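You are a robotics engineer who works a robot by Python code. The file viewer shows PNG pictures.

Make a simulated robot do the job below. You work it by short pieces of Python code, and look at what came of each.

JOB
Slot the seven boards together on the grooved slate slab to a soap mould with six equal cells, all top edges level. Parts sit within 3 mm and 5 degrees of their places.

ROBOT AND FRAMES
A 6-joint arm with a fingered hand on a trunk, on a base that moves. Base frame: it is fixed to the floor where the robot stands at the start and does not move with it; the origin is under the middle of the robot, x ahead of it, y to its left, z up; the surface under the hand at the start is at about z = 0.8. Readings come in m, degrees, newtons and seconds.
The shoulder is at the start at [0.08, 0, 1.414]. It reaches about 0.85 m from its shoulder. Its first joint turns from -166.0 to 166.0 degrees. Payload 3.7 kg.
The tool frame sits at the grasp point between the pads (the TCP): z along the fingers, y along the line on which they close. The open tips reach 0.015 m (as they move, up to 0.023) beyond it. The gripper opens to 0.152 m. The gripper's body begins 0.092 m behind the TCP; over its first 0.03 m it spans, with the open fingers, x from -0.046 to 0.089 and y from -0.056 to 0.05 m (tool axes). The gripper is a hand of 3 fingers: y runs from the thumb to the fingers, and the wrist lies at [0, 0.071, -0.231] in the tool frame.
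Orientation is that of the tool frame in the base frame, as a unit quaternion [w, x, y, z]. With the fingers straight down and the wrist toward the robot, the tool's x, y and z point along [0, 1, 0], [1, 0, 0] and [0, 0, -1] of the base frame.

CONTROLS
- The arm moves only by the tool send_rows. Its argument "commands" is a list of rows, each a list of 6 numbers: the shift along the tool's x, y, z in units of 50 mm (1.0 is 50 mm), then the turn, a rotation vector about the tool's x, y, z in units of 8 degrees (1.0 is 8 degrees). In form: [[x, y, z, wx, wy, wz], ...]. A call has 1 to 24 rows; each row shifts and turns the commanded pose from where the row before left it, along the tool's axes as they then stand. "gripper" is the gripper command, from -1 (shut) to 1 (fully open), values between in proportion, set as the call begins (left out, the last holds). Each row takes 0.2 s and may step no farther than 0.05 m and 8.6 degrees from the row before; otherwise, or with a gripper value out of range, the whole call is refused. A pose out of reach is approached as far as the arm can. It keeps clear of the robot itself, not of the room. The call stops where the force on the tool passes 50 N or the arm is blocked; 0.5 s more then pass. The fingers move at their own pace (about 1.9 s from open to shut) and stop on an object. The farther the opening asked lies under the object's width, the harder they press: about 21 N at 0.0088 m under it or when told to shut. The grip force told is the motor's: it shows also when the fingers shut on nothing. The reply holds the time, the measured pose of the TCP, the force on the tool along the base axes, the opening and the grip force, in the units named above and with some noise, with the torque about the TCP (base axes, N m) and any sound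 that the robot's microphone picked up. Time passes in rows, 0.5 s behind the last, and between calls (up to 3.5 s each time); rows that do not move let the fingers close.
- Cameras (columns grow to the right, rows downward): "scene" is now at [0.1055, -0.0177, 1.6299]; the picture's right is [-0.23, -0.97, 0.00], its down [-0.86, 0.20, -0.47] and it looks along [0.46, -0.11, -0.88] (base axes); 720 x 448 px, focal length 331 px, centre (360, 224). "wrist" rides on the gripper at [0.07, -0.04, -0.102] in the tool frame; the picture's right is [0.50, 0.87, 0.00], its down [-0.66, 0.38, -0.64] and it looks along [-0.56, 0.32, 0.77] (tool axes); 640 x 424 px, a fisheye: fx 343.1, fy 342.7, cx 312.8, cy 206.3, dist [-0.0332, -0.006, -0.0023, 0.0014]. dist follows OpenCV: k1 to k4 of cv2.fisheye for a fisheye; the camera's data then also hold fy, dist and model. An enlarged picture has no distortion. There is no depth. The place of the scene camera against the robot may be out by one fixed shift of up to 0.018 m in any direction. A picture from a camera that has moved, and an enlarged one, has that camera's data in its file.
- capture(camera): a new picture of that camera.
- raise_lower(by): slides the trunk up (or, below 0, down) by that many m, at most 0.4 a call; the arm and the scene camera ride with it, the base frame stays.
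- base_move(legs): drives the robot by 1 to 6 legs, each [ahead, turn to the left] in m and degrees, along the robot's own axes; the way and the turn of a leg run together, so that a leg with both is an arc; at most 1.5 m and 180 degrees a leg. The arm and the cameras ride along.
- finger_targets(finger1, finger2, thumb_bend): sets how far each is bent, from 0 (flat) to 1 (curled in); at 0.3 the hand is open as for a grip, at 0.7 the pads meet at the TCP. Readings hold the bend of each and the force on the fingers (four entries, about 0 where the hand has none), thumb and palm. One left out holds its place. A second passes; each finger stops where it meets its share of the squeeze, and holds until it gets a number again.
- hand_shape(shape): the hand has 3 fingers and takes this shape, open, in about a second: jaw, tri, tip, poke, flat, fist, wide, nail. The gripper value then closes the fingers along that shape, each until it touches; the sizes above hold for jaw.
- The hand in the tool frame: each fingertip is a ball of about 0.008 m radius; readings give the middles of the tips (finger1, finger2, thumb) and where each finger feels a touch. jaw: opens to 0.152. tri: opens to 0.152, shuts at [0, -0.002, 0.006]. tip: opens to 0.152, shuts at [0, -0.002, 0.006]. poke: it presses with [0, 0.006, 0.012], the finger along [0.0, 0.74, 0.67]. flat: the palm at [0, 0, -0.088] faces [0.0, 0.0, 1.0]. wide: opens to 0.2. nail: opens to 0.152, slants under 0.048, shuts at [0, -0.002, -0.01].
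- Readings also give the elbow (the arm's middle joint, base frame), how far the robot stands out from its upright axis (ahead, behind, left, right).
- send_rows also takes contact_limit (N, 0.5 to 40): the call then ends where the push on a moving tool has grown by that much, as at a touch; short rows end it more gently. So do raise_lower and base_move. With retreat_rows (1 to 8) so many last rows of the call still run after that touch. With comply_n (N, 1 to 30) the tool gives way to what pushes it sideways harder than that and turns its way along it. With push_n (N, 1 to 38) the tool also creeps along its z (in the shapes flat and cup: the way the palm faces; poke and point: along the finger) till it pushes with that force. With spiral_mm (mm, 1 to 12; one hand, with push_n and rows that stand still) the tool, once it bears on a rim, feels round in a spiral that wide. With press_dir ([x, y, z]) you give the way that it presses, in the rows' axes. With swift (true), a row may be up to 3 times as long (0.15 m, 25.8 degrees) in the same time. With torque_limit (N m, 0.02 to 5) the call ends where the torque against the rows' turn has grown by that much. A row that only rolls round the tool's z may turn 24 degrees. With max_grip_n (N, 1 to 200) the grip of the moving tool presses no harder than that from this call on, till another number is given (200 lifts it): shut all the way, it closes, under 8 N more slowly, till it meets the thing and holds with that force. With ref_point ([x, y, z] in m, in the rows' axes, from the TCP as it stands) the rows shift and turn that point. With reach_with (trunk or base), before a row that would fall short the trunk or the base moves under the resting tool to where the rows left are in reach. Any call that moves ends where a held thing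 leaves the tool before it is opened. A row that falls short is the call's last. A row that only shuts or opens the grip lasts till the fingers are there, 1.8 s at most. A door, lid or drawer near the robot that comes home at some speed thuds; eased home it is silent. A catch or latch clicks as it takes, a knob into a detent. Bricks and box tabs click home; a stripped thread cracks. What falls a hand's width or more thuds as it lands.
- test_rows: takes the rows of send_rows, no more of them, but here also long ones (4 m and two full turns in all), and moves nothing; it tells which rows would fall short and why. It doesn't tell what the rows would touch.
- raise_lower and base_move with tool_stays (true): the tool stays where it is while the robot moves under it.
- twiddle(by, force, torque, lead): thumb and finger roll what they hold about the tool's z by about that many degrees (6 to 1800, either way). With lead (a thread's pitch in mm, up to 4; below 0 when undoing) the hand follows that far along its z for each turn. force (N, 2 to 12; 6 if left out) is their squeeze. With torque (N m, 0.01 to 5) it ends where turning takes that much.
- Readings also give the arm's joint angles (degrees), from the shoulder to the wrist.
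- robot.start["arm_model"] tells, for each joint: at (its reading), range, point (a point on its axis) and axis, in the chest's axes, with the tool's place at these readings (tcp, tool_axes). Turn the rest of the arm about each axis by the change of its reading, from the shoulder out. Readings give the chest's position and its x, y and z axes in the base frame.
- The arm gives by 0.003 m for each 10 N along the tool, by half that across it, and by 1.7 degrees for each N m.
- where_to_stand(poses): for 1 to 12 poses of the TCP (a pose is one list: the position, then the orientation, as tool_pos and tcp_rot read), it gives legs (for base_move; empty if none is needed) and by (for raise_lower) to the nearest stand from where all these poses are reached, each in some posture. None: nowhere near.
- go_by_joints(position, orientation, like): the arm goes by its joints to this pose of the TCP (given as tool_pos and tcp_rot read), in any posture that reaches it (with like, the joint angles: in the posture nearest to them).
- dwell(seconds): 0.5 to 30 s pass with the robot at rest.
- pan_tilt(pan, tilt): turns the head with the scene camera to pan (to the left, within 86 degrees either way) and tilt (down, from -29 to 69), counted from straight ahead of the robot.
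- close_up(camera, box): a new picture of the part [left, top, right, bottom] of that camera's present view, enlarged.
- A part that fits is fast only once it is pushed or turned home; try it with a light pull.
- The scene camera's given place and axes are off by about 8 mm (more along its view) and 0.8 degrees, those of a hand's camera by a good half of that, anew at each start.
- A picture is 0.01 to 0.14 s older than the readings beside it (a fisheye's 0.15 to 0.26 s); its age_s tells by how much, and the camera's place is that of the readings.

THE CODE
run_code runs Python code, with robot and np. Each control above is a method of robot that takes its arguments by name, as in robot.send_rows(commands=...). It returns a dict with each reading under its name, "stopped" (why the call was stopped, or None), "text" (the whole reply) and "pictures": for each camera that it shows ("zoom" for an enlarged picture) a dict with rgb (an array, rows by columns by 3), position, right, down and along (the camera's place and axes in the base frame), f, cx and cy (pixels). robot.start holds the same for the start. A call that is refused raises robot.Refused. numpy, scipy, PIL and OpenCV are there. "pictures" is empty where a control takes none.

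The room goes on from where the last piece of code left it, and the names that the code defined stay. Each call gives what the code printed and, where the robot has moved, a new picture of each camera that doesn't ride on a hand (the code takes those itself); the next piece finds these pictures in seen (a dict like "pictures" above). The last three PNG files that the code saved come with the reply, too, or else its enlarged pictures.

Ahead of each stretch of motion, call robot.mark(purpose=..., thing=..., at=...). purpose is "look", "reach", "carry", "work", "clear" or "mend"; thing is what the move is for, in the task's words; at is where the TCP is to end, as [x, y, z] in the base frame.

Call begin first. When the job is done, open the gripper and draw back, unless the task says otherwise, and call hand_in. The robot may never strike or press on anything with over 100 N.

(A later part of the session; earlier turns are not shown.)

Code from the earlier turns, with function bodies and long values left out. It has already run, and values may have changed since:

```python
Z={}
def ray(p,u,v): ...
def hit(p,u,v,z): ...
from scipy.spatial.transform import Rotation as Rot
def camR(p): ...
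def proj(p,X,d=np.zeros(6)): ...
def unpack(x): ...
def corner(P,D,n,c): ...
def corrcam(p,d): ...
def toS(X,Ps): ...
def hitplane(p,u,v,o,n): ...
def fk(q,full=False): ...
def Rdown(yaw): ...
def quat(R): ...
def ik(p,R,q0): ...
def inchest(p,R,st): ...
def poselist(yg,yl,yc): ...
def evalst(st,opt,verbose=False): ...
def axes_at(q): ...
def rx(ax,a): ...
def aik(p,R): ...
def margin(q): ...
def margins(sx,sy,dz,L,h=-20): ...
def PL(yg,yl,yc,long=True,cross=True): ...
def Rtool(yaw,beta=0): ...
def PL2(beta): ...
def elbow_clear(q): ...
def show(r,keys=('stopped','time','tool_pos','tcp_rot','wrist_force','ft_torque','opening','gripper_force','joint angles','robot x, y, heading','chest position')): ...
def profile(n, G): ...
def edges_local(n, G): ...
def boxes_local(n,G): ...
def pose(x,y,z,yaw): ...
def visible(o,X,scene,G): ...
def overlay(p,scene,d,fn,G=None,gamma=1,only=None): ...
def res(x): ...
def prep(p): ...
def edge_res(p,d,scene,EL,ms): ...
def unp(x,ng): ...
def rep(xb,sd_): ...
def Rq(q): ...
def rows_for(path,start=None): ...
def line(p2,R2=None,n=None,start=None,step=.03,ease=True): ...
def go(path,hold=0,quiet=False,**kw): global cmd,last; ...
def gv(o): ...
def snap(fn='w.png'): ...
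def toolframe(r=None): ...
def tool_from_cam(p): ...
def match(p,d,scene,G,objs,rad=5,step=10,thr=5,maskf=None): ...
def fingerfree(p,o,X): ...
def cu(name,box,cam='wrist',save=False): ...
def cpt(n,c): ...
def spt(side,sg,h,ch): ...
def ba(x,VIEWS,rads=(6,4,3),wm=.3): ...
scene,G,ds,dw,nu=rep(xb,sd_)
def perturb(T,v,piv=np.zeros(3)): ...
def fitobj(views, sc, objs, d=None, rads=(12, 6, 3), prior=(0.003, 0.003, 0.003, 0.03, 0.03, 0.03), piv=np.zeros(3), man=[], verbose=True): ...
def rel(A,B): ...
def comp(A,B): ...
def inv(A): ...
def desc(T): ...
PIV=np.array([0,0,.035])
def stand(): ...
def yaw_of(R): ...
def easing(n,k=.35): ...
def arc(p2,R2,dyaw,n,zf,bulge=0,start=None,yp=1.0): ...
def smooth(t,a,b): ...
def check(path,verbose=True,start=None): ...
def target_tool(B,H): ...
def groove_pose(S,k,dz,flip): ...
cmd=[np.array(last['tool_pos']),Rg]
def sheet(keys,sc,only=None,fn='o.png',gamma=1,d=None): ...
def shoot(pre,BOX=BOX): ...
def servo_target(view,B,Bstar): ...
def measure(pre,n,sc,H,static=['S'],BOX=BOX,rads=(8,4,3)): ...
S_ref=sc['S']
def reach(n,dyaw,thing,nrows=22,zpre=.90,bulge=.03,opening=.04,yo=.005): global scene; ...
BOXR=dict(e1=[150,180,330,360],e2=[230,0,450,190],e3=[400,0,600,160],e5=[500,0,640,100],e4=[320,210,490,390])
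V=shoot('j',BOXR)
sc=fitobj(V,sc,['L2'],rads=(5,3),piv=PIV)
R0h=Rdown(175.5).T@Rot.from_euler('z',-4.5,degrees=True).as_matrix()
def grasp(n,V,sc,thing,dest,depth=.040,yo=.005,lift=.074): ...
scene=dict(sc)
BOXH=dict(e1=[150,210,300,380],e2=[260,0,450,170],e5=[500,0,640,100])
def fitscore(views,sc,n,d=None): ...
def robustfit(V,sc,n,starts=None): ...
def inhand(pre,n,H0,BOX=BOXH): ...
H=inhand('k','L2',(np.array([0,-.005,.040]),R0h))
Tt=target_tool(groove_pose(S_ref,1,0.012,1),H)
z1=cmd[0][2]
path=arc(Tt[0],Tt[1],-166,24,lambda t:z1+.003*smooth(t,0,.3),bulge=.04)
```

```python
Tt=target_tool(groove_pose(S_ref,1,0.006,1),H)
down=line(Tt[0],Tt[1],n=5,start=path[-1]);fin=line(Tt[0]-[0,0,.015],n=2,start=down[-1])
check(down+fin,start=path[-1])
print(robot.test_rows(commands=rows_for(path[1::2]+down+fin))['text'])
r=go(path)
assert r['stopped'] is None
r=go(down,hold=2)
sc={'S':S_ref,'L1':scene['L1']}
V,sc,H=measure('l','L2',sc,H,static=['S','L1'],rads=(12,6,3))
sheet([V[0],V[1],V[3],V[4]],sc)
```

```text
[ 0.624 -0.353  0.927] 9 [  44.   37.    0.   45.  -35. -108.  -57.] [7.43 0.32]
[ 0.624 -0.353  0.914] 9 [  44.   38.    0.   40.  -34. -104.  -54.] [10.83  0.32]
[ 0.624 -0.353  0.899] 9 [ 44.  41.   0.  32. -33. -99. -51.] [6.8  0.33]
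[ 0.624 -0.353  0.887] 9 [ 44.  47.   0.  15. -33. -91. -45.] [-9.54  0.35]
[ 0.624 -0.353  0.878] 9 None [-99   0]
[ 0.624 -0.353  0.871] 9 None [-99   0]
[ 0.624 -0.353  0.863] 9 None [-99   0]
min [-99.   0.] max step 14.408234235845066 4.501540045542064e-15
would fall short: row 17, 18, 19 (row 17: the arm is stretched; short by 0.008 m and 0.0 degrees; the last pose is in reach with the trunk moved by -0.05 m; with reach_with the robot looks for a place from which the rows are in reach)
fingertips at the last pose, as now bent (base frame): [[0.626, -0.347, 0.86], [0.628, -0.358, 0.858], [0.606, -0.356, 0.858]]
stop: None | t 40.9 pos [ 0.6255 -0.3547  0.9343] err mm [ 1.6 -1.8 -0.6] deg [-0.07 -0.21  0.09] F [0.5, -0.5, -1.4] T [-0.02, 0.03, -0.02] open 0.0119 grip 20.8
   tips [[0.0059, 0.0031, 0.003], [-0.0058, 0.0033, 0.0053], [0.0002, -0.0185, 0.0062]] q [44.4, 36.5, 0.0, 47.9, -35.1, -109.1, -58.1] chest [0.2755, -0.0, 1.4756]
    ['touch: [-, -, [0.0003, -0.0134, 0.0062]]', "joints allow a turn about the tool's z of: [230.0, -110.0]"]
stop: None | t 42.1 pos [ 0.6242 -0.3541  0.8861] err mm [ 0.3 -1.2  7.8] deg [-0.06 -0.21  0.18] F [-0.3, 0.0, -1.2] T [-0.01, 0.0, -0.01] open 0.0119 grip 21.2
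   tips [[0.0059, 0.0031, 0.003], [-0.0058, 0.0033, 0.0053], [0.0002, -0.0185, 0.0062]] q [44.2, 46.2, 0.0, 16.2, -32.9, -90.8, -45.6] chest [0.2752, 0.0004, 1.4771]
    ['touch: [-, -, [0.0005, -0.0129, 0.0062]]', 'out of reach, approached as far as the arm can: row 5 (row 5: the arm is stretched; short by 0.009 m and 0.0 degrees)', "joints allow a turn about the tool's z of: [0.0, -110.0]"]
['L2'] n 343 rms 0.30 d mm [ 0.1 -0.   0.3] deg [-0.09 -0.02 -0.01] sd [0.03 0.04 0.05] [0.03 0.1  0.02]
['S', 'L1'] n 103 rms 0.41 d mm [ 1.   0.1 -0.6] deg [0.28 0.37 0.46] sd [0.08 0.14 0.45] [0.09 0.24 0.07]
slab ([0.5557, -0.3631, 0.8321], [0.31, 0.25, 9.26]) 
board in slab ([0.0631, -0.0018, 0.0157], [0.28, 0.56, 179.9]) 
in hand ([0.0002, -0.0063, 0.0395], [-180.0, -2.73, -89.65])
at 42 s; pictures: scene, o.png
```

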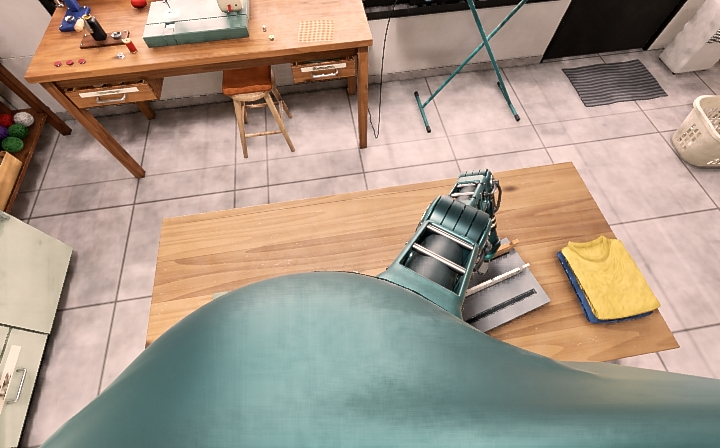

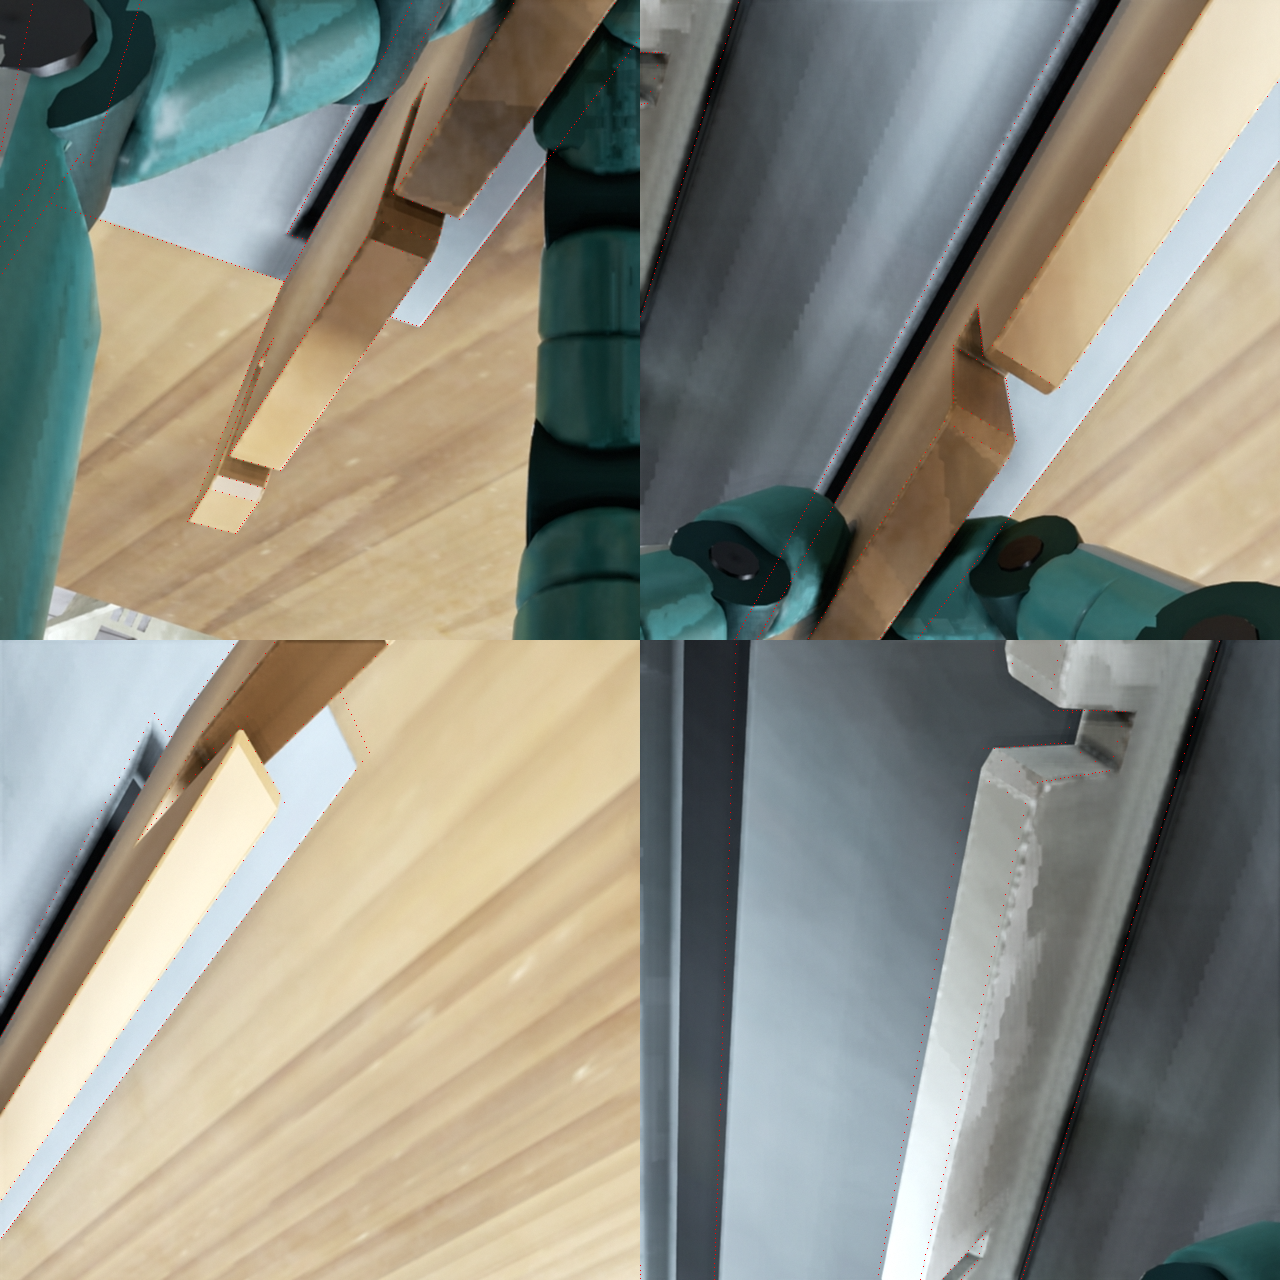

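```python
r=robot.raise_lower(by=-0.035,tool_stays=True);last=r;show(r)
cmd=[np.array(r['tool_pos']),cmd[1]]
r=go([],hold=1)
sc={'S':S_ref,'L1':scene['L1']}
V=shoot('m');sc['L2']=comp(tool_from_cam(Z[V[0]]),H)
sheet([V[0],V[1],V[3],V[4]],sc)
```

```text
{'stopped': None, 'time': 43.7, 'tool_pos': [0.624, -0.354, 0.8864], 'tcp_rot': [-0.015, 0.647, 0.762, -0.016], 'wrist_force': [-0.2, 0.5, -1.8], 'ft_torque': [-0.01, -0.01, 0.01], 'opening': 0.0119, 'gripper_force': 21.0, 'joint angles': [44.2, 37.3, 0.0, 43.1, -34.4, -105.8, -55.6], 'robot x, y, heading': [0.2747, -0.0045, 0.2], 'chest position': [0.2748, 0.0001, 1.444]}
stop: None | t 43.9 pos [ 0.6241 -0.3541  0.8862] err mm [ 0.1 -0.1 -0.2] deg [ 0.01 -0.12  0.18] F [-0.4, 0.1, -0.7] T [-0.02, -0.03, 0.01] open 0.0119 grip 21.0
   tips [[0.0059, 0.0031, 0.003], [-0.0058, 0.0033, 0.0053], [0.0002, -0.0185, 0.0062]] q [44.2, 37.3, 0.0, 43.1, -34.4, -105.8, -55.6] chest [0.2749, 0.0, 1.444]
    ['mean force: [0.17, -0.1, -0.65]', 'touch: [-, -, [-0.0001, -0.0138, 0.0068]]', "joints allow a turn about the tool's z of: [30.0, -110.0]"]
at 44 s; pictures: scene, o.png
```

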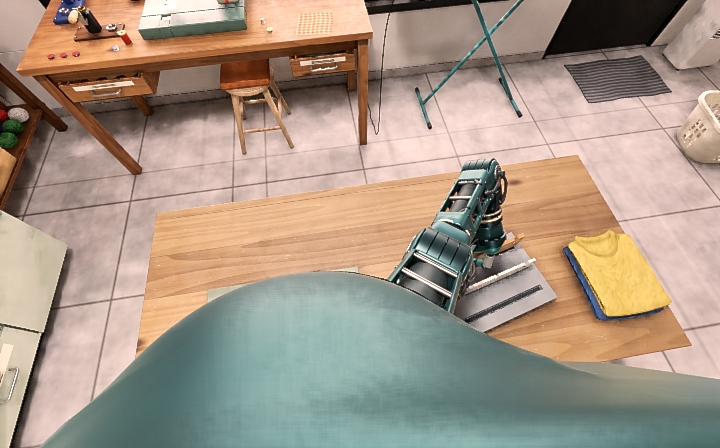

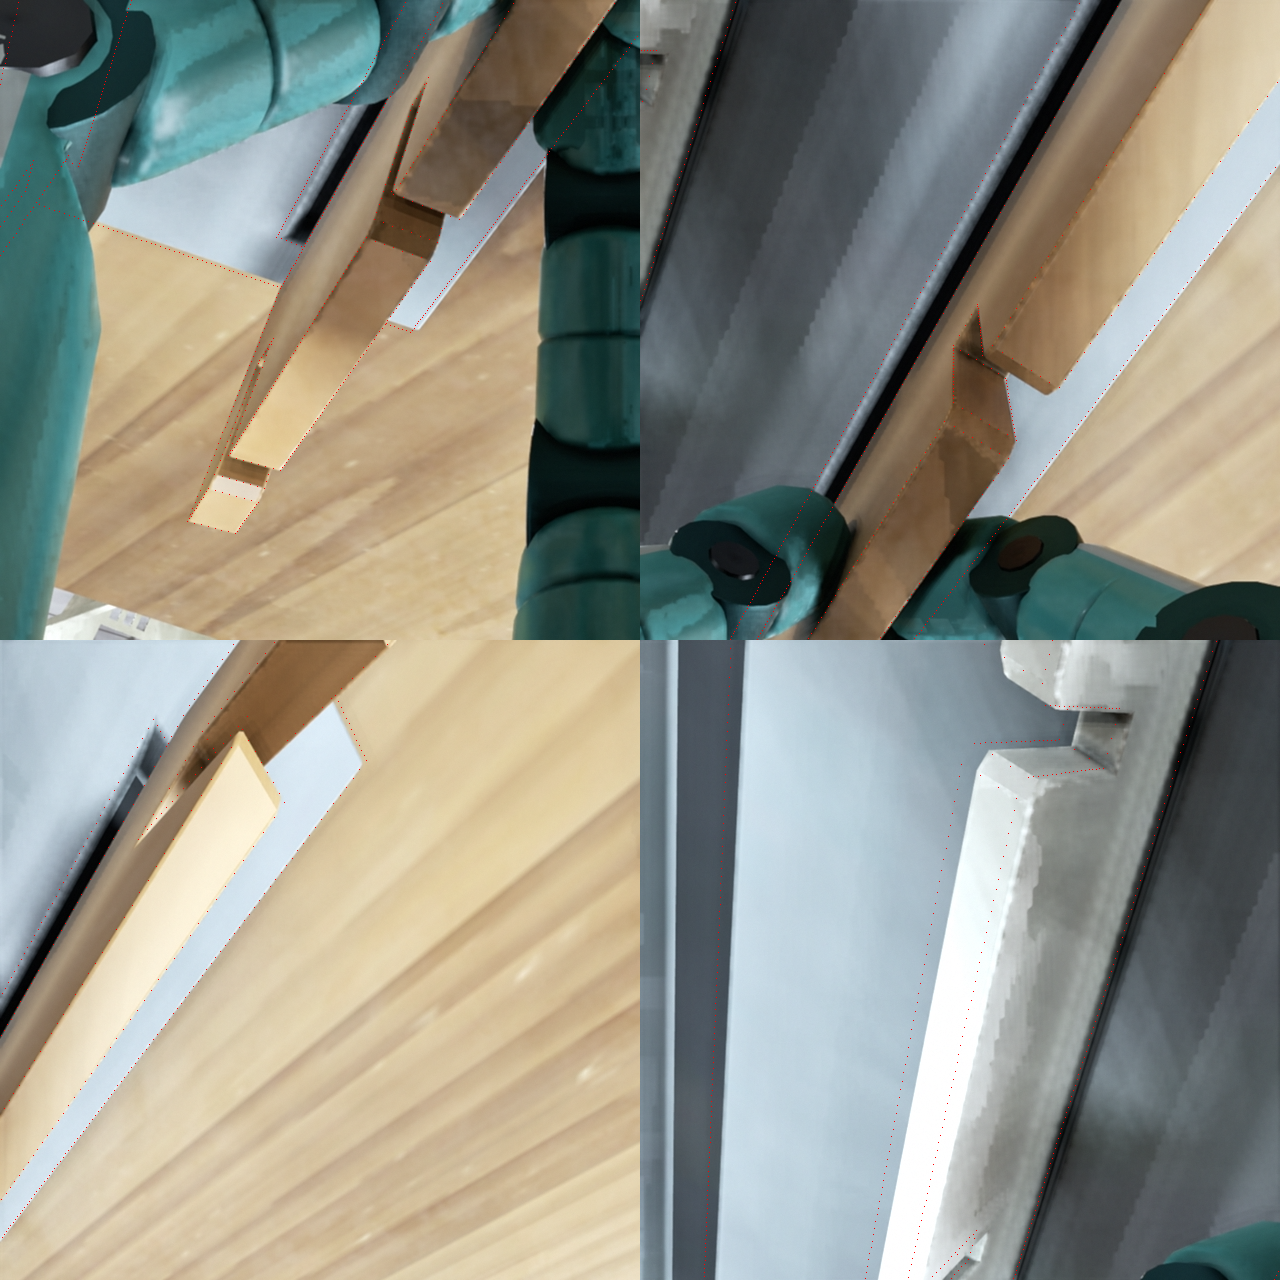

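```python
def staticfit(V,sc,objs,sp=.002):
    best=None;t0,R0=sc[objs[0]]
    for v in [(0,0,0),(sp,0,0),(-sp,0,0),(0,sp,0),(0,-sp,0),(0,0,sp),(0,0,-sp),(sp,sp,0),(-sp,-sp,0),(sp,-sp,0),(-sp,sp,0)]:
        s=dict(sc)
        for n in objs: s[n]=(sc[n][0]+R0@np.array(v),sc[n][1])
        s=fitobj(V,s,objs,rads=(12,6,3),prior=(.005,.005,.005,.006,.006,.015),verbose=False);sco=sum(fitscore(V,s,n) for n in objs)
        if best is None or sco>best[0]: best=(sco,s)
    print('score',round(best[0],1))
    return fitobj(V,best[1],objs,rads=(4,3),prior=(.005,.005,.005,.006,.006,.015))
def measure(pre,n,sc,H,static=['S'],BOX=BOX,V=None):
    V=V or shoot(pre,BOX);sc=dict(sc);sc[n]=comp(tool_from_cam(Z[V[0]]),H)
    sc=robustfit(V,sc,n,starts=[(0,0),(0,2),(0,-2)])
    sc=staticfit(V,sc,static)
    H=rel(tool_from_cam(Z[V[0]]),sc[n])
    print('slab',desc(sc['S']),'\nboard in slab',desc(rel(sc['S'],sc[n])),'\nin hand',desc(H))
    return V,sc,H
V,sc,H=measure('m','L2',sc,H,['S','L1'],V=V)
sheet([V[0],V[1],V[3],V[4]],sc)
```

```text
score 251.9
['L2'] n 336 rms 0.29 d mm [-0. -0.  0.] deg [-0.  0. -0.] sd [0.03 0.04 0.05] [0.03 0.1  0.02]
score 107.7
['S', 'L1'] n 186 rms 0.40 d mm [0. 0. 0.] deg [0.01 0.01 0.01] sd [0.06 0.07 0.15] [0.06 0.07 0.05]
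slab ([0.556, -0.3631, 0.8319], [-0.05, 0.02, 9.1]) 
board in slab ([0.0626, -0.002, 0.0154], [0.1, 0.21, 179.98]) 
in hand ([-0.0002, -0.0063, 0.0399], [-179.84, -2.63, -89.58])
at 44 s; pictures: o.png
```

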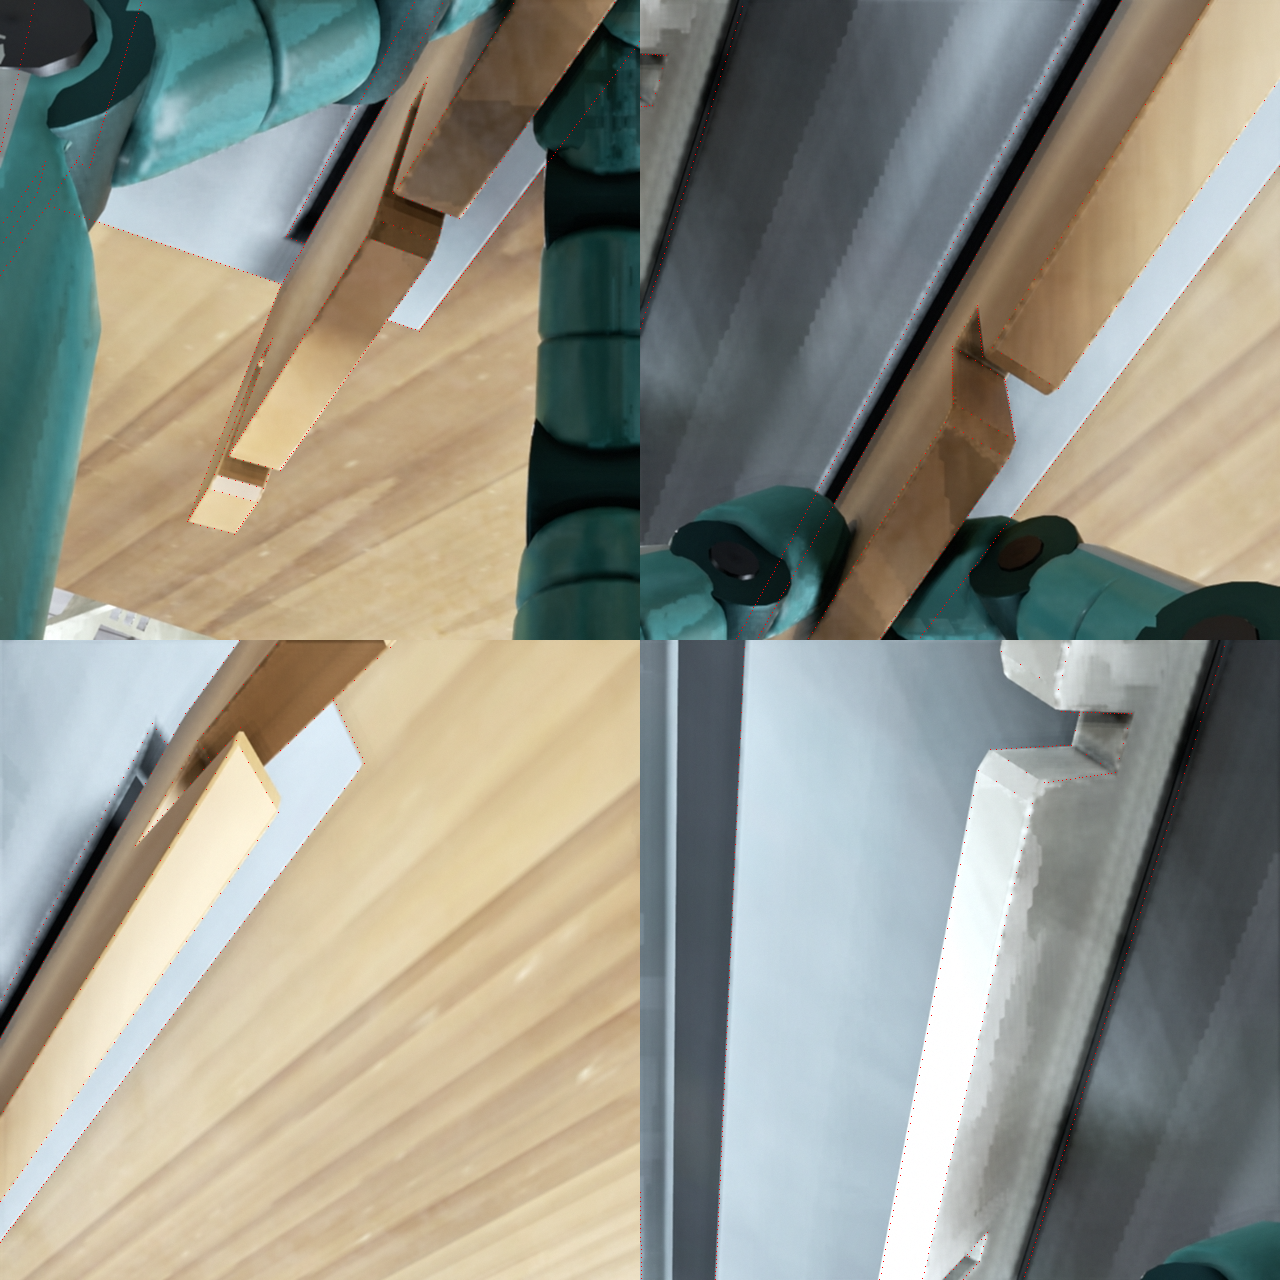

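```python
def insert_long(n,k,V,sc):
    B=groove_pose(sc['S'],k,.003,1);B=(B[0]+sc['S'][1]@[0,-.0002,0],B[1])
    T=servo_target(V[0],sc[n],B)
    path=line(*T,n=3,ease=False);path+=line(T[0]+[0,0,-.0108],n=4,start=path[-1],ease=False)
    tx=robot.test_rows(commands=rows_for(path))['text'];assert tx.startswith('every row'),tx
    return go(path,hold=2,contact_limit=7)
r=insert_long('L2',1,V,sc)
V,sc,H=measure('n','L2',sc,H,['S','L1'])
sheet([V[0],V[3]],sc)
```

```text
stop: None | t 45.9 pos [ 0.6231 -0.3515  0.8668] err mm [-0.1  0.9  3.6] deg [-0.15 -0.28 -0.08] F [-0.4, 0.5, 3.0] T [0.0, -0.01, 0.02] open 0.012 grip 20.9
   tips [[0.0059, 0.0031, 0.003], [-0.0058, 0.0033, 0.0053], [0.0002, -0.0185, 0.0062]] q [44.1, 39.8, 0.0, 33.8, -33.5, -100.6, -51.5] chest [0.2751, 0.0003, 1.4408]
    ['mean force: [-0.22, 0.36, 2.79]', 'touch: [-, -, [-0.0003, -0.0132, 0.0058]]', "joints allow a turn about the tool's z of: [10.0, -110.0]"]
score 245.4
['L2'] n 318 rms 0.29 d mm [-0. -0. -0.] deg [ 0.    0.01 -0.  ] sd [0.04 0.04 0.05] [0.03 0.14 0.02]
score 86.6
['S', 'L1'] n 144 rms 0.39 d mm [0. 0. 0.] deg [0.   0.   0.01] sd [0.07 0.07 0.16] [0.07 0.08 0.05]
slab ([0.5552, -0.3624, 0.8328], [0.04, 0.09, 9.08]) 
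board in slab ([0.0619, -0.0004, -0.0051], [0.11, -0.04, 179.78]) 
in hand ([-0.0001, -0.0064, 0.0398], [-179.89, -2.51, -89.73])
at 46 s; pictures: scene, o.png
```

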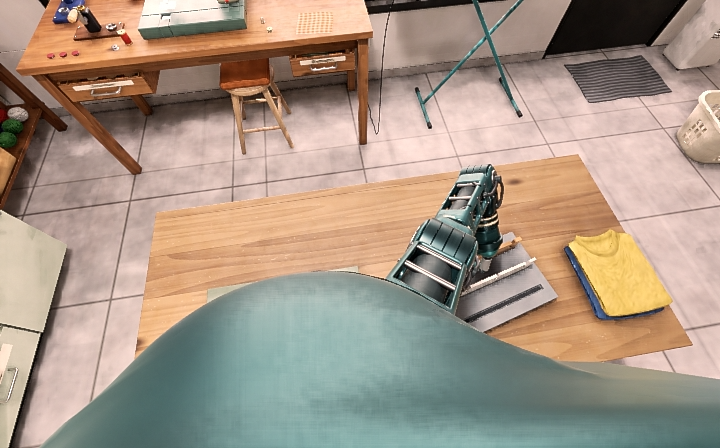

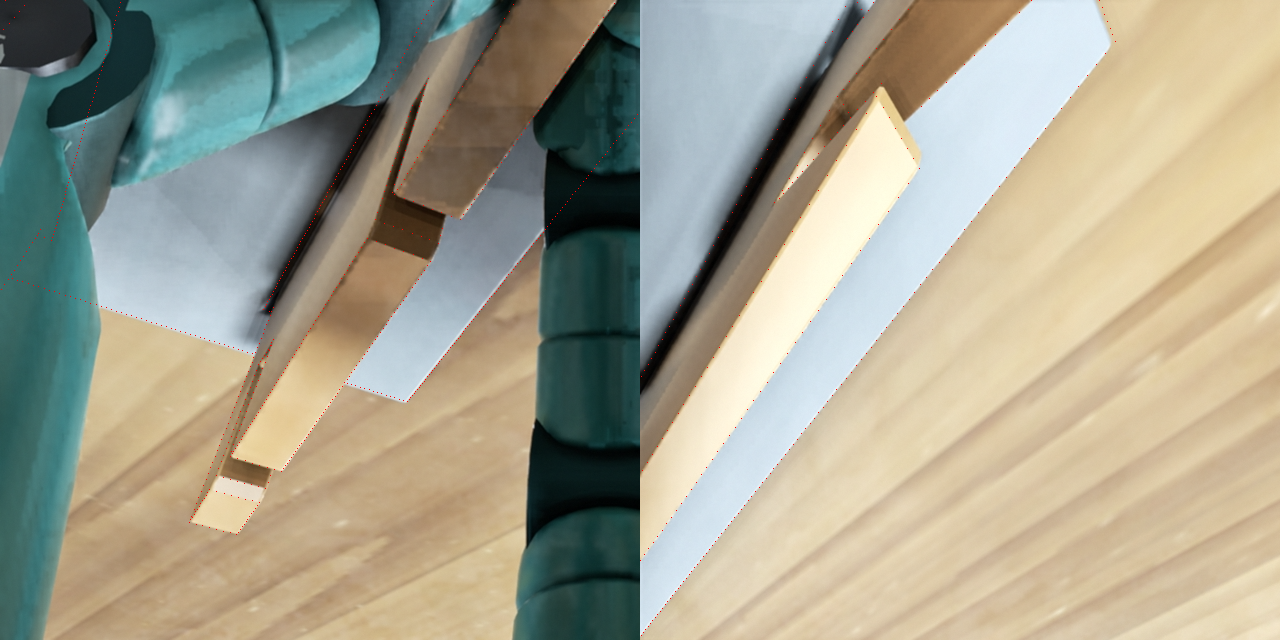

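```python
Ls={n:rel(sc['S'],sc[n]) for n in('L1','L2')};S_ref=(np.array([.555,-.3628,.8326]),Rot.from_euler('z',9.0,degrees=True).as_matrix())
for n in Ls: scene[n]=comp(S_ref,Ls[n])
scene['S']=S_ref
robot.mark(purpose='clear',thing='thick long board',at=[float(cmd[0][0]),float(cmd[0][1]),0.915])
r=go([tuple(cmd)]+line(cmd[0]+[0,0,.016],n=2),gripper=gv(.038),quiet=True)
r=robot.raise_lower(by=0.035);last=r;show(r);cmd[0]=cmd[0]+[0,0,.035]
r=reach('L3',166,'thick long board',yo=.007,opening=.038)
V=shoot('o',BOXR)
sc=staticfit(V,scene,['L3','C1','C2','C3','C4'])
sc=fitobj(V,sc,['L3'],rads=(5,3),piv=PIV);print(desc(sc['L3']),desc(rel(tool_from_cam(Z[V[0]]),sc['L3'])))
sheet([V[0],V[3]],sc)
```

```text
stop: None | t 47.9 pos [ 0.6229 -0.3508  0.881 ] err mm [-0.3  1.6  1.8] deg [-0.15 -0.28 -0.08] F [-0.2, 0.7, 0.0] T [-0.01, 0.0, 0.0] open 0.0392 grip 0.2
    ["joints allow a turn about the tool's z of: [20.0, -110.0]"]
{'stopped': None, 'time': 49.0, 'tool_pos': [0.624, -0.3517, 0.915], 'tcp_rot': [-0.016, 0.649, 0.761, -0.016], 'wrist_force': [0.6, 0.0, -0.5], 'ft_torque': [0.0, 0.01, 0.0], 'opening': 0.0392, 'gripper_force': 0.1, 'joint angles': [44.1, 37.4, 0.0, 42.1, -34.2, -105.5, -54.8], 'robot x, y, heading': [0.2747, -0.0045, 0.2], 'chest position': [0.2761, -0.0005, 1.4737]}
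min [8.3018 0.0758] max step 27.775579188927992 8.317772795573617
every row is in reach
stop: None | t 54.0 pos [0.5563 0.1346 0.9017] err mm [0.3 1.7 1.7] deg [ 0.08 -0.08  0.04] F [-0.7, -0.4, -0.7] T [0.02, 0.02, 0.01] open 0.039 grip 0.1
   tips [[0.0237, 0.0129, 0.006], [-0.0244, 0.0136, 0.0058], [-0.0003, -0.0285, 0.0063]] q [-47.1, -18.0, 0.0, 114.3, -32.1, -71.7, -125.0] chest [0.2756, -0.0001, 1.4737]
    ['mean force: [-0.03, -0.14, 0.56]', "joints allow a turn about the tool's z of: [60.0, -30.0]"]
score 610.6
['L3', 'C1', 'C2', 'C3', 'C4'] n 805 rms 0.31 d mm [-0.  0. -0.] deg [ 0.  0. -0.] sd [0.04 0.04 0.06] [0.03 0.04 0.01]
['L3'] n 334 rms 0.33 d mm [-0.  -0.   0.1] deg [-0.01  0.12 -0.01] sd [0.04 0.05 0.07] [0.04 0.13 0.02]
([0.5637, 0.132, 0.8187], [-0.01, 0.22, -4.76]) ([0.003, -0.0064, 0.0841], [-179.94, -0.39, -89.67])
at 54 s; pictures: scene, o.png
```

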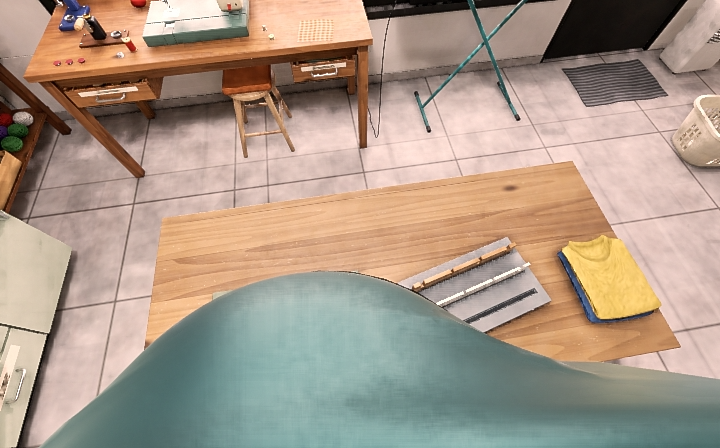

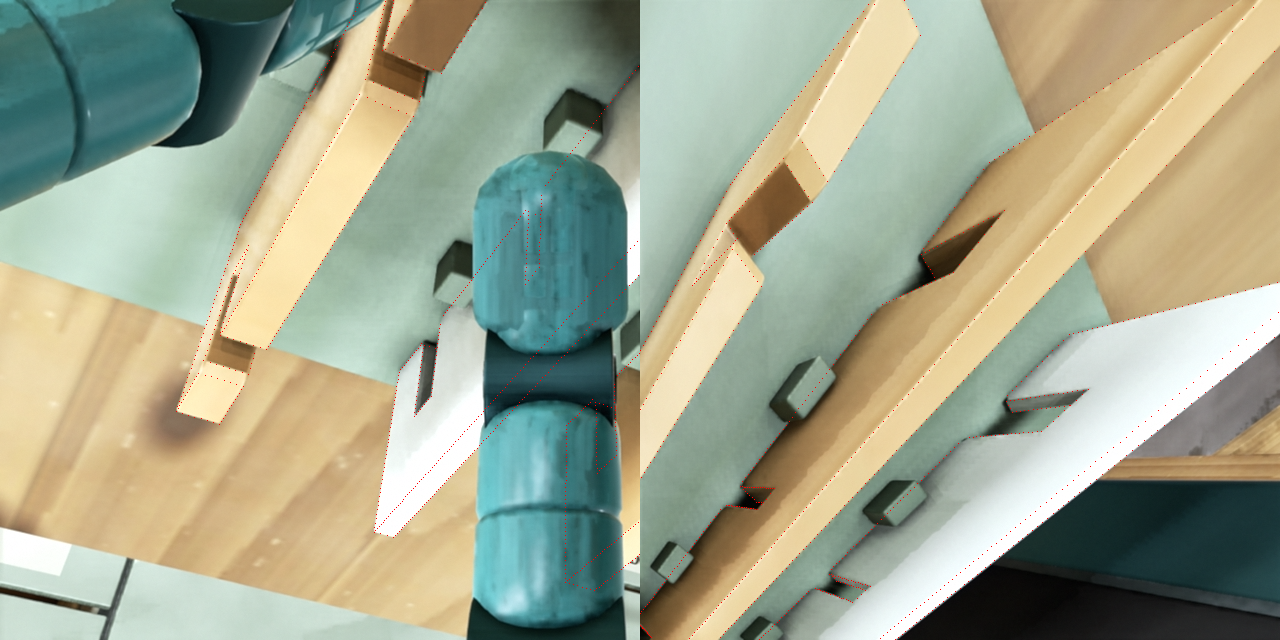

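```python
scene=dict(sc)
r=grasp('L3',V,sc,'thick long board',groove_pose(S_ref,-1,.035,1)[0],yo=.0072)
H=inhand('p','L3',(np.array([0,-.007,.040]),R0h))
Tt=target_tool(groove_pose(S_ref,-1,0.007,1),H);print(desc(Tt))
z1=cmd[0][2]
path=arc(Tt[0],Tt[1],-166,24,lambda t:z1+.003*smooth(t,0,.3),bulge=.05)
down=line(Tt[0],Tt[1],n=5,start=path[-1]);fin=line(Tt[0]-[0,0,.015],n=2,start=down[-1])
check(path+down+fin)
print(robot.test_rows(commands=rows_for(path[1::2]+down+fin))['text'])
```

```text
stop: None | t 55.2 pos [0.5559 0.1323 0.8561] err mm [0.9 2.3 0.2] deg [ 0.    0.   -0.11] F [0.1, 0.3, 0.2] T [-0.01, 0.0, 0.02] open 0.039 grip 0.1
    ["joints allow a turn about the tool's z of: [80.0, -30.0]"]
stop: None | t 57.1 pos [0.5557 0.1325 0.8564] err mm [0.7 2.5 0.5] deg [ 0.08 -0.08 -0.11] F [1.2, 0.6, -1.2] T [-0.02, -0.02, 0.01] open 0.0126 grip 20.8
   tips [[0.0112, 0.0062, 0.0051], [-0.0078, 0.004, 0.0058], [-0.0002, -0.0183, 0.0063]] q [-46.8, -17.6, 0.0, 104.2, -34.3, -63.8, -119.1] chest [0.2756, -0.0, 1.4737]
    ['mean force: [-0.01, 0.01, 0.16]', 'touch: [[0.0097, -0.0016, 0.006], [-0.0083, -0.0017, 0.0064], [-0.0002, -0.0128, 0.0053]]', "joints allow a turn about the tool's z of: [80.0, -30.0]"]
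[0.3, 3.8, 0.1, 0.0, 4.5, 0.0]
stop: None | t 58.8 pos [0.5548 0.1313 0.9305] err mm [-0.2  1.3  0.6] deg [ 0.    0.   -0.11] F [-0.5, -0.8, -0.5] T [0.03, 0.0, -0.03] open 0.0116 grip 20.5
   tips [[0.0057, 0.0027, 0.0033], [-0.0047, 0.003, 0.0047], [-0.0002, -0.0183, 0.0063]] q [-46.8, -18.3, 0.0, 120.9, -31.2, -77.2, -128.2] chest [0.2757, -0.0, 1.4737]
    ['touch: [-, [-0.0027, 0.0003, 0.0046], [-0.0004, -0.0122, 0.0063]]', "joints allow a turn about the tool's z of: [50.0, -30.0]"]
score 238.7
['L3'] n 336 rms 0.34 d mm [ 0.  0. -0.] deg [0.   0.01 0.  ] sd [0.03 0.03 0.05] [0.03 0.1  0.02]
in hand ([0.0001, -0.0068, 0.0387], [-179.79, -1.89, -90.1])
([0.5018, -0.3715, 0.8781], [-178.11, -0.2, 98.9])
[0.556 0.124 0.93 ] 173 [ -46.  -19.    0.  121.  -32.  -77. -127.] [25.94  0.09]
[0.559 0.111 0.93 ] 168 [ -43.  -19.    0.  121.  -33.  -79. -125.] [25.63  0.08]
[0.563 0.09  0.931] 160 [ -39.  -20.    0.  122.  -34.  -81. -122.] [25.24  0.08]
[0.567 0.068 0.931] 152 [ -34.  -20.    0.  122.  -35.  -82. -120.] [24.94  0.07]
[0.572 0.044 0.932] 145 [ -29.  -20.    0.  122.  -36.  -83. -118.] [24.77  0.07]
[0.575 0.019 0.933] 137 [ -22.  -20.    0.  122.  -36.  -84. -117.] [24.78  0.06]
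[ 0.578 -0.008  0.933] 130 [ -15.  -19.    0.  122.  -36.  -84. -117.] [25.03  0.06]
[ 0.58  -0.036  0.933] 122 [  -8.  -19.    0.  121.  -37.  -85. -117.] [25.56  0.06]
[ 0.579 -0.065  0.933] 115 [  -1.  -18.    0.  121.  -37.  -85. -117.] [26.38  0.07]
[ 0.577 -0.094  0.933] 107 [   7.  -16.    0.  120.  -37.  -85. -117.] [27.5   0.08]
[ 0.574 -0.122  0.933] 100 [  13.  -14.    0.  118.  -37.  -86. -116.] [28.81  0.09]
[ 0.569 -0.149  0.933] 92 [  19.  -12.    0.  116.  -38.  -87. -115.] [27.77  0.1 ]
[ 0.564 -0.175  0.933] 84 [  25.  -10.    0.  114.  -38.  -89. -114.] [26.41  0.12]
[ 0.558 -0.2    0.933] 77 [  30.   -7.    0.  112.  -39.  -90. -112.] [24.78  0.13]
[ 0.551 -0.223  0.933] 69 [  34.   -5.    0.  109.  -40.  -92. -110.] [22.9   0.15]
[ 0.544 -0.245  0.933] 62 [  38.   -2.    0.  106.  -41.  -94. -107.] [20.82  0.16]
[ 0.538 -0.266  0.933] 54 [  42.    1.    0.  103.  -41.  -96. -104.] [18.6   0.17]
[ 0.531 -0.285  0.933] 47 [  45.    4.    0.   99.  -42.  -99. -100.] [16.29  0.18]
[ 0.525 -0.304  0.933] 39 [  48.    8.    0.   95.  -42. -101.  -96.] [13.94  0.19]
[ 0.518 -0.322  0.933] 32 [  51.   11.    0.   90.  -43. -103.  -92.] [11.6  0.2]
[ 0.513 -0.339  0.933] 24 [  53.   14.    0.   85.  -42. -106.  -87.] [9.34 0.21]
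[ 0.507 -0.355  0.933] 16 [  56.   18.    0.   80.  -42. -108.  -82.] [7.25 0.22]
[ 0.503 -0.366  0.933] 11 [  57.   21.    0.   76.  -41. -109.  -78.] [6.01 0.23]
[ 0.502 -0.371  0.933] 9 [  58.   22.    0.   74.  -41. -110.  -76.] [5.44 0.23]
[ 0.502 -0.371  0.925] 9 [  58.   22.    0.   72.  -40. -108.  -75.] [6.82 0.23]
[ 0.502 -0.371  0.912] 9 [  58.   22.    0.   69.  -40. -106.  -73.] [8.99 0.23]
[ 0.502 -0.371  0.899] 9 [  58.   23.    0.   65.  -39. -103.  -71.] [11.55  0.24]
[ 0.502 -0.371  0.886] 9 [  58.   23.    0.   61.  -39. -101.  -69.] [13.95  0.24]
[ 0.502 -0.371  0.878] 9 [ 58.  24.   0.  59. -38. -99. -68.] [15.6   0.24]
[ 0.502 -0.371  0.871] 9 [ 58.  24.   0.  56. -38. -98. -67.] [17.19  0.24]
[ 0.502 -0.371  0.863] 9 [ 58.  25.   0.  54. -38. -96. -65.] [18.85  0.24]
min [5.444  0.0623] max step 28.85435094604017 7.557754950333627
every row is in reach
fingertips at the last pose, as now bent (base frame): [[0.503, -0.363, 0.861], [0.505, -0.374, 0.859], [0.484, -0.373, 0.858]]
at 59 s; pictures: scene, o.png
```

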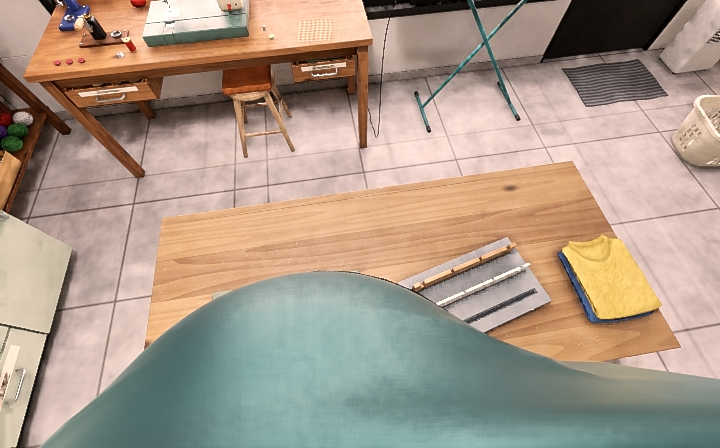

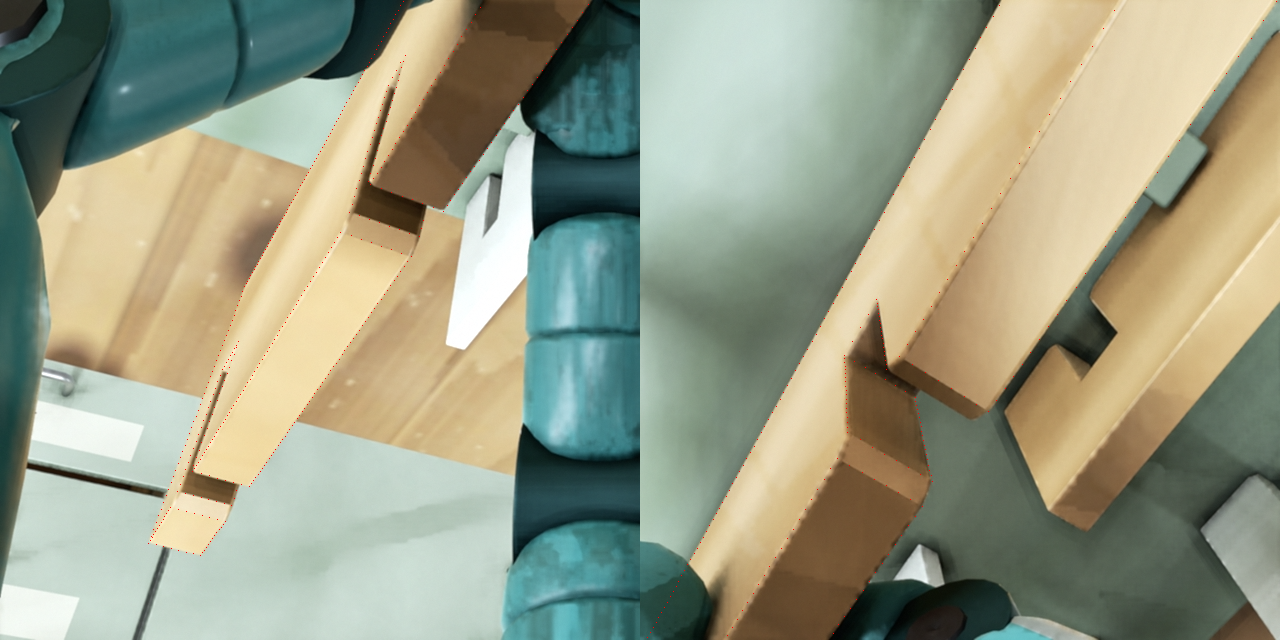

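```python
path=arc(Tt[0],Tt[1],-166,24,lambda t:z1+.003*smooth(t,0,.3),bulge=.07);check(path+down,False)
tx=robot.test_rows(commands=rows_for(path))['text'];assert tx.startswith('every row'),tx
r=go(path,quiet=True)
assert r['stopped'] is None and 'out of reach' not in r['text']
r=go(down,hold=2)
sc={k:scene[k] for k in('S','L1','L2')}
V,sc,H=measure('q','L3',sc,H,static=['S','L1','L2'])
sheet([V[0],V[1],V[3],V[4]],sc)
```

```text
min [5.444  0.0744] max step 31.23625622422739 7.557754950333627
stop: None | t 64.1 pos [ 0.5001 -0.3709  0.935 ] err mm [-1.7  0.6  2.1] deg [-0.12 -0.21 -0.15] F [-0.8, -0.2, -0.2] T [-0.01, -0.02, 0.01] open 0.0117 grip 20.7
    ['touch: [-, [-0.003, 0.0003, 0.0047], [0.0007, -0.0124, 0.0064]]', "joints allow a turn about the tool's z of: [10.0, -90.0]"]
stop: None | t 66.0 pos [ 0.5016 -0.3693  0.8772] err mm [-0.2  2.2 -0.9] deg [-0.12 -0.21  0.02] F [0.3, 0.0, -1.5] T [-0.04, -0.02, 0.03] open 0.0118 grip 21.1
   tips [[0.0057, 0.0027, 0.0033], [-0.0047, 0.003, 0.0047], [-0.0006, -0.0168, 0.0064]] q [58.0, 23.1, 0.0, 59.6, -38.4, -99.4, -67.7] chest [0.2758, -0.0004, 1.4737]
    ['mean force: [0.03, -0.11, -1.2]', 'touch: [-, [-0.0029, 0.0009, 0.0052], [0.0, -0.0121, 0.0059]]', "joints allow a turn about the tool's z of: [250.0, -90.0]"]
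score 221.1
['L3'] n 324 rms 0.32 d mm [ 0. -0.  0.] deg [0. 0. 0.] sd [0.03 0.05 0.05] [0.04 0.1  0.02]
score 192.9
['S', 'L1', 'L2'] n 324 rms 0.41 d mm [ 0.  0. -0.] deg [0. 0. 0.] sd [0.07 0.07 0.08] [0.04 0.08 0.04]
slab ([0.5546, -0.3628, 0.8328], [0.02, 0.03, 8.99]) 
board in slab ([-0.0613, 0.0016, 0.007], [-0.38, -0.52, -179.88]) 
in hand ([0.0006, -0.0074, 0.0384], [179.59, -1.11, -90.11])
at 66 s; pictures: scene, o.png
```

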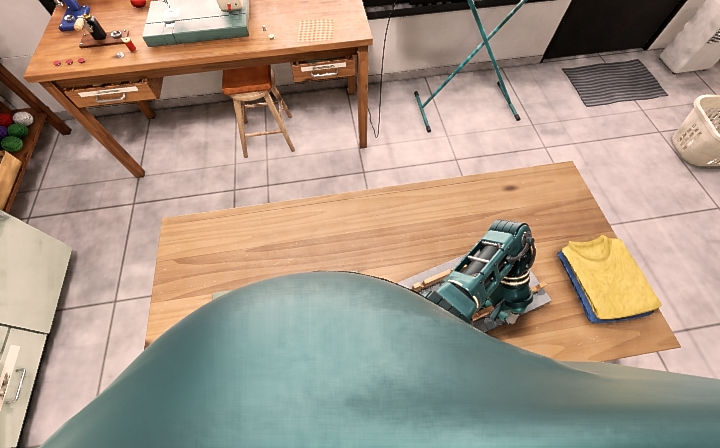

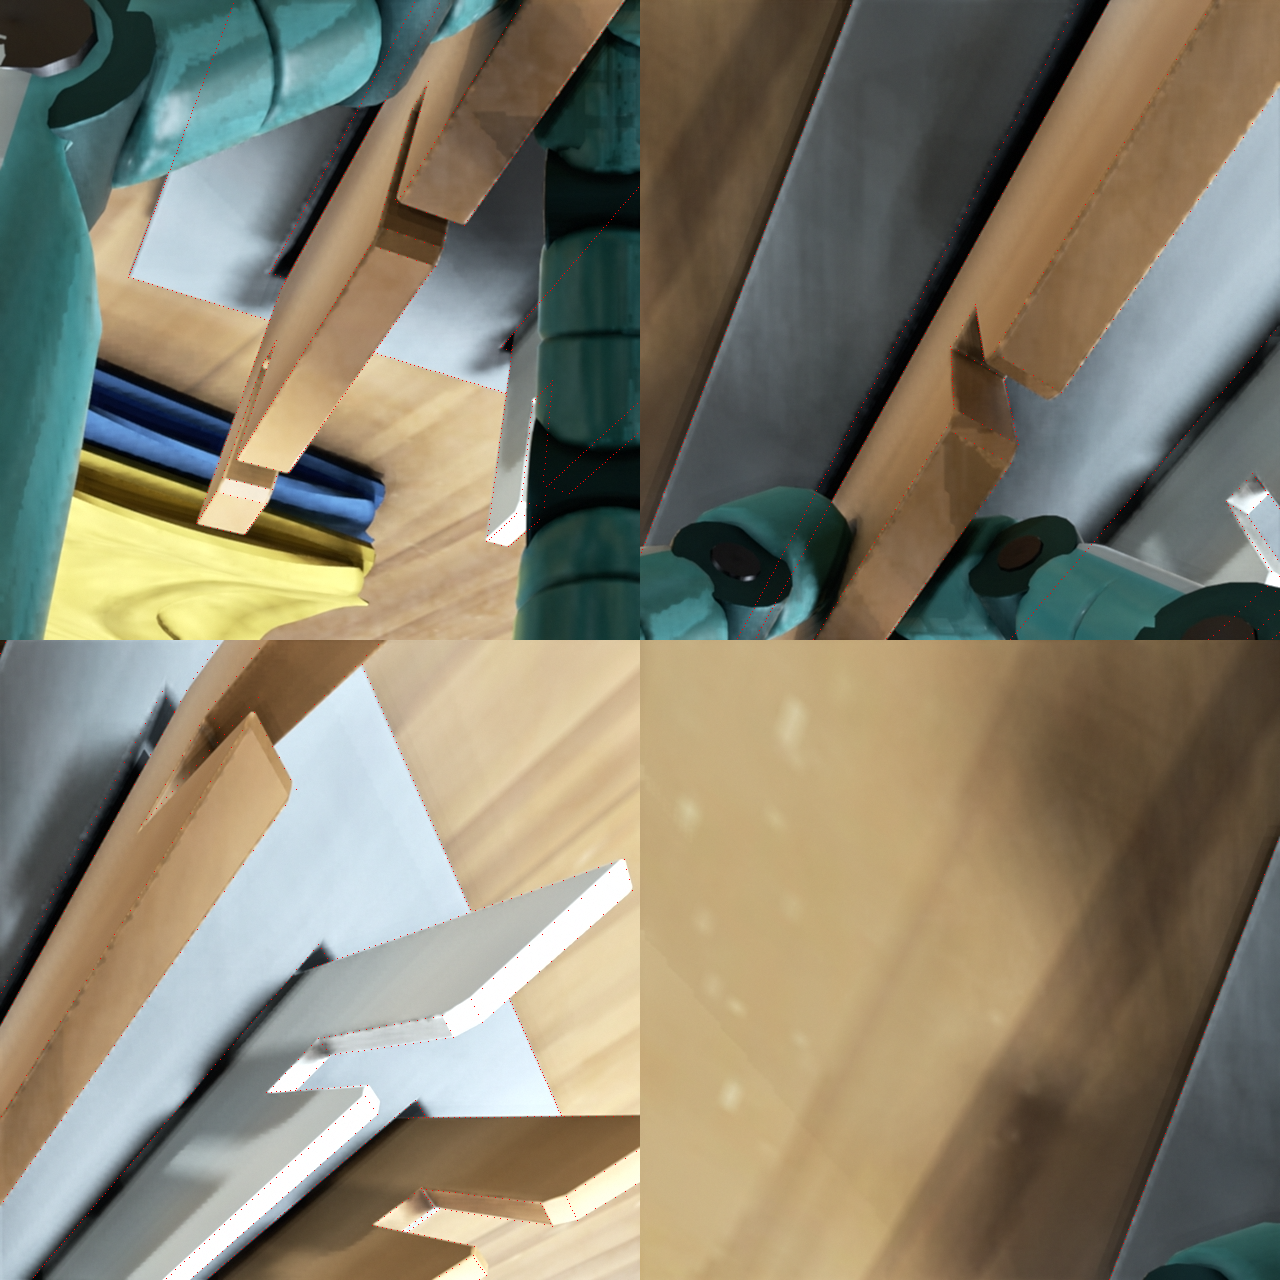

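```python
r=insert_long('L3',-1,V,sc)
V,sc,H=measure('r','L3',sc,H,['S','L1','L2'])
sheet([V[0],V[3]],sc)
```

```text
stop: stopped in row 8: the force on the tool changed by as much as was asked; the commanded pose now lies on the row's line, as far along as the tool got | t 68.1 pos [ 0.5015 -0.371   0.8669] err mm [0.6 2.2 3.6] deg [-0.12 -0.15 -0.27] F [0.0, 0.4, -1.7] T [0.01, -0.04, 0.02] open 0.0121 grip 20.8
   tips [[0.0057, 0.0027, 0.0033], [-0.0047, 0.003, 0.0047], [-0.0006, -0.0168, 0.0064]] q [58.4, 23.7, 0.0, 56.2, -37.7, -96.9, -65.8] chest [0.2757, -0.0003, 1.4736]
    ['touch: [-, [-0.0026, -0.0001, 0.0056], [-0.0005, -0.0119, 0.0061]]', "joints allow a turn about the tool's z of: [250.0, -90.0]", "stopped in row 8: the force on the tool changed by as much as was asked; the commanded pose now lies on the row's line, as far along as the tool got"]
score 218.3
['L3'] n 316 rms 0.30 d mm [-0.   0.1 -0.1] deg [ 0.05 -0.03 -0.  ] sd [0.05 0.04 0.05] [0.03 0.17 0.02]
score 139.2
['S', 'L1', 'L2'] n 247 rms 0.44 d mm [0. 0. 0.] deg [-0.   -0.01 -0.  ] sd [0.06 0.08 0.09] [0.04 0.1  0.04]
slab ([0.5542, -0.3635, 0.8334], [-0.08, -0.07, 8.93]) 
board in slab ([-0.0622, -0.0001, -0.0045], [-0.05, -0.12, 179.85]) 
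in hand ([0.0002, -0.0073, 0.0386], [179.82, -1.05, -90.29])
at 68 s; pictures: scene, o.png
```

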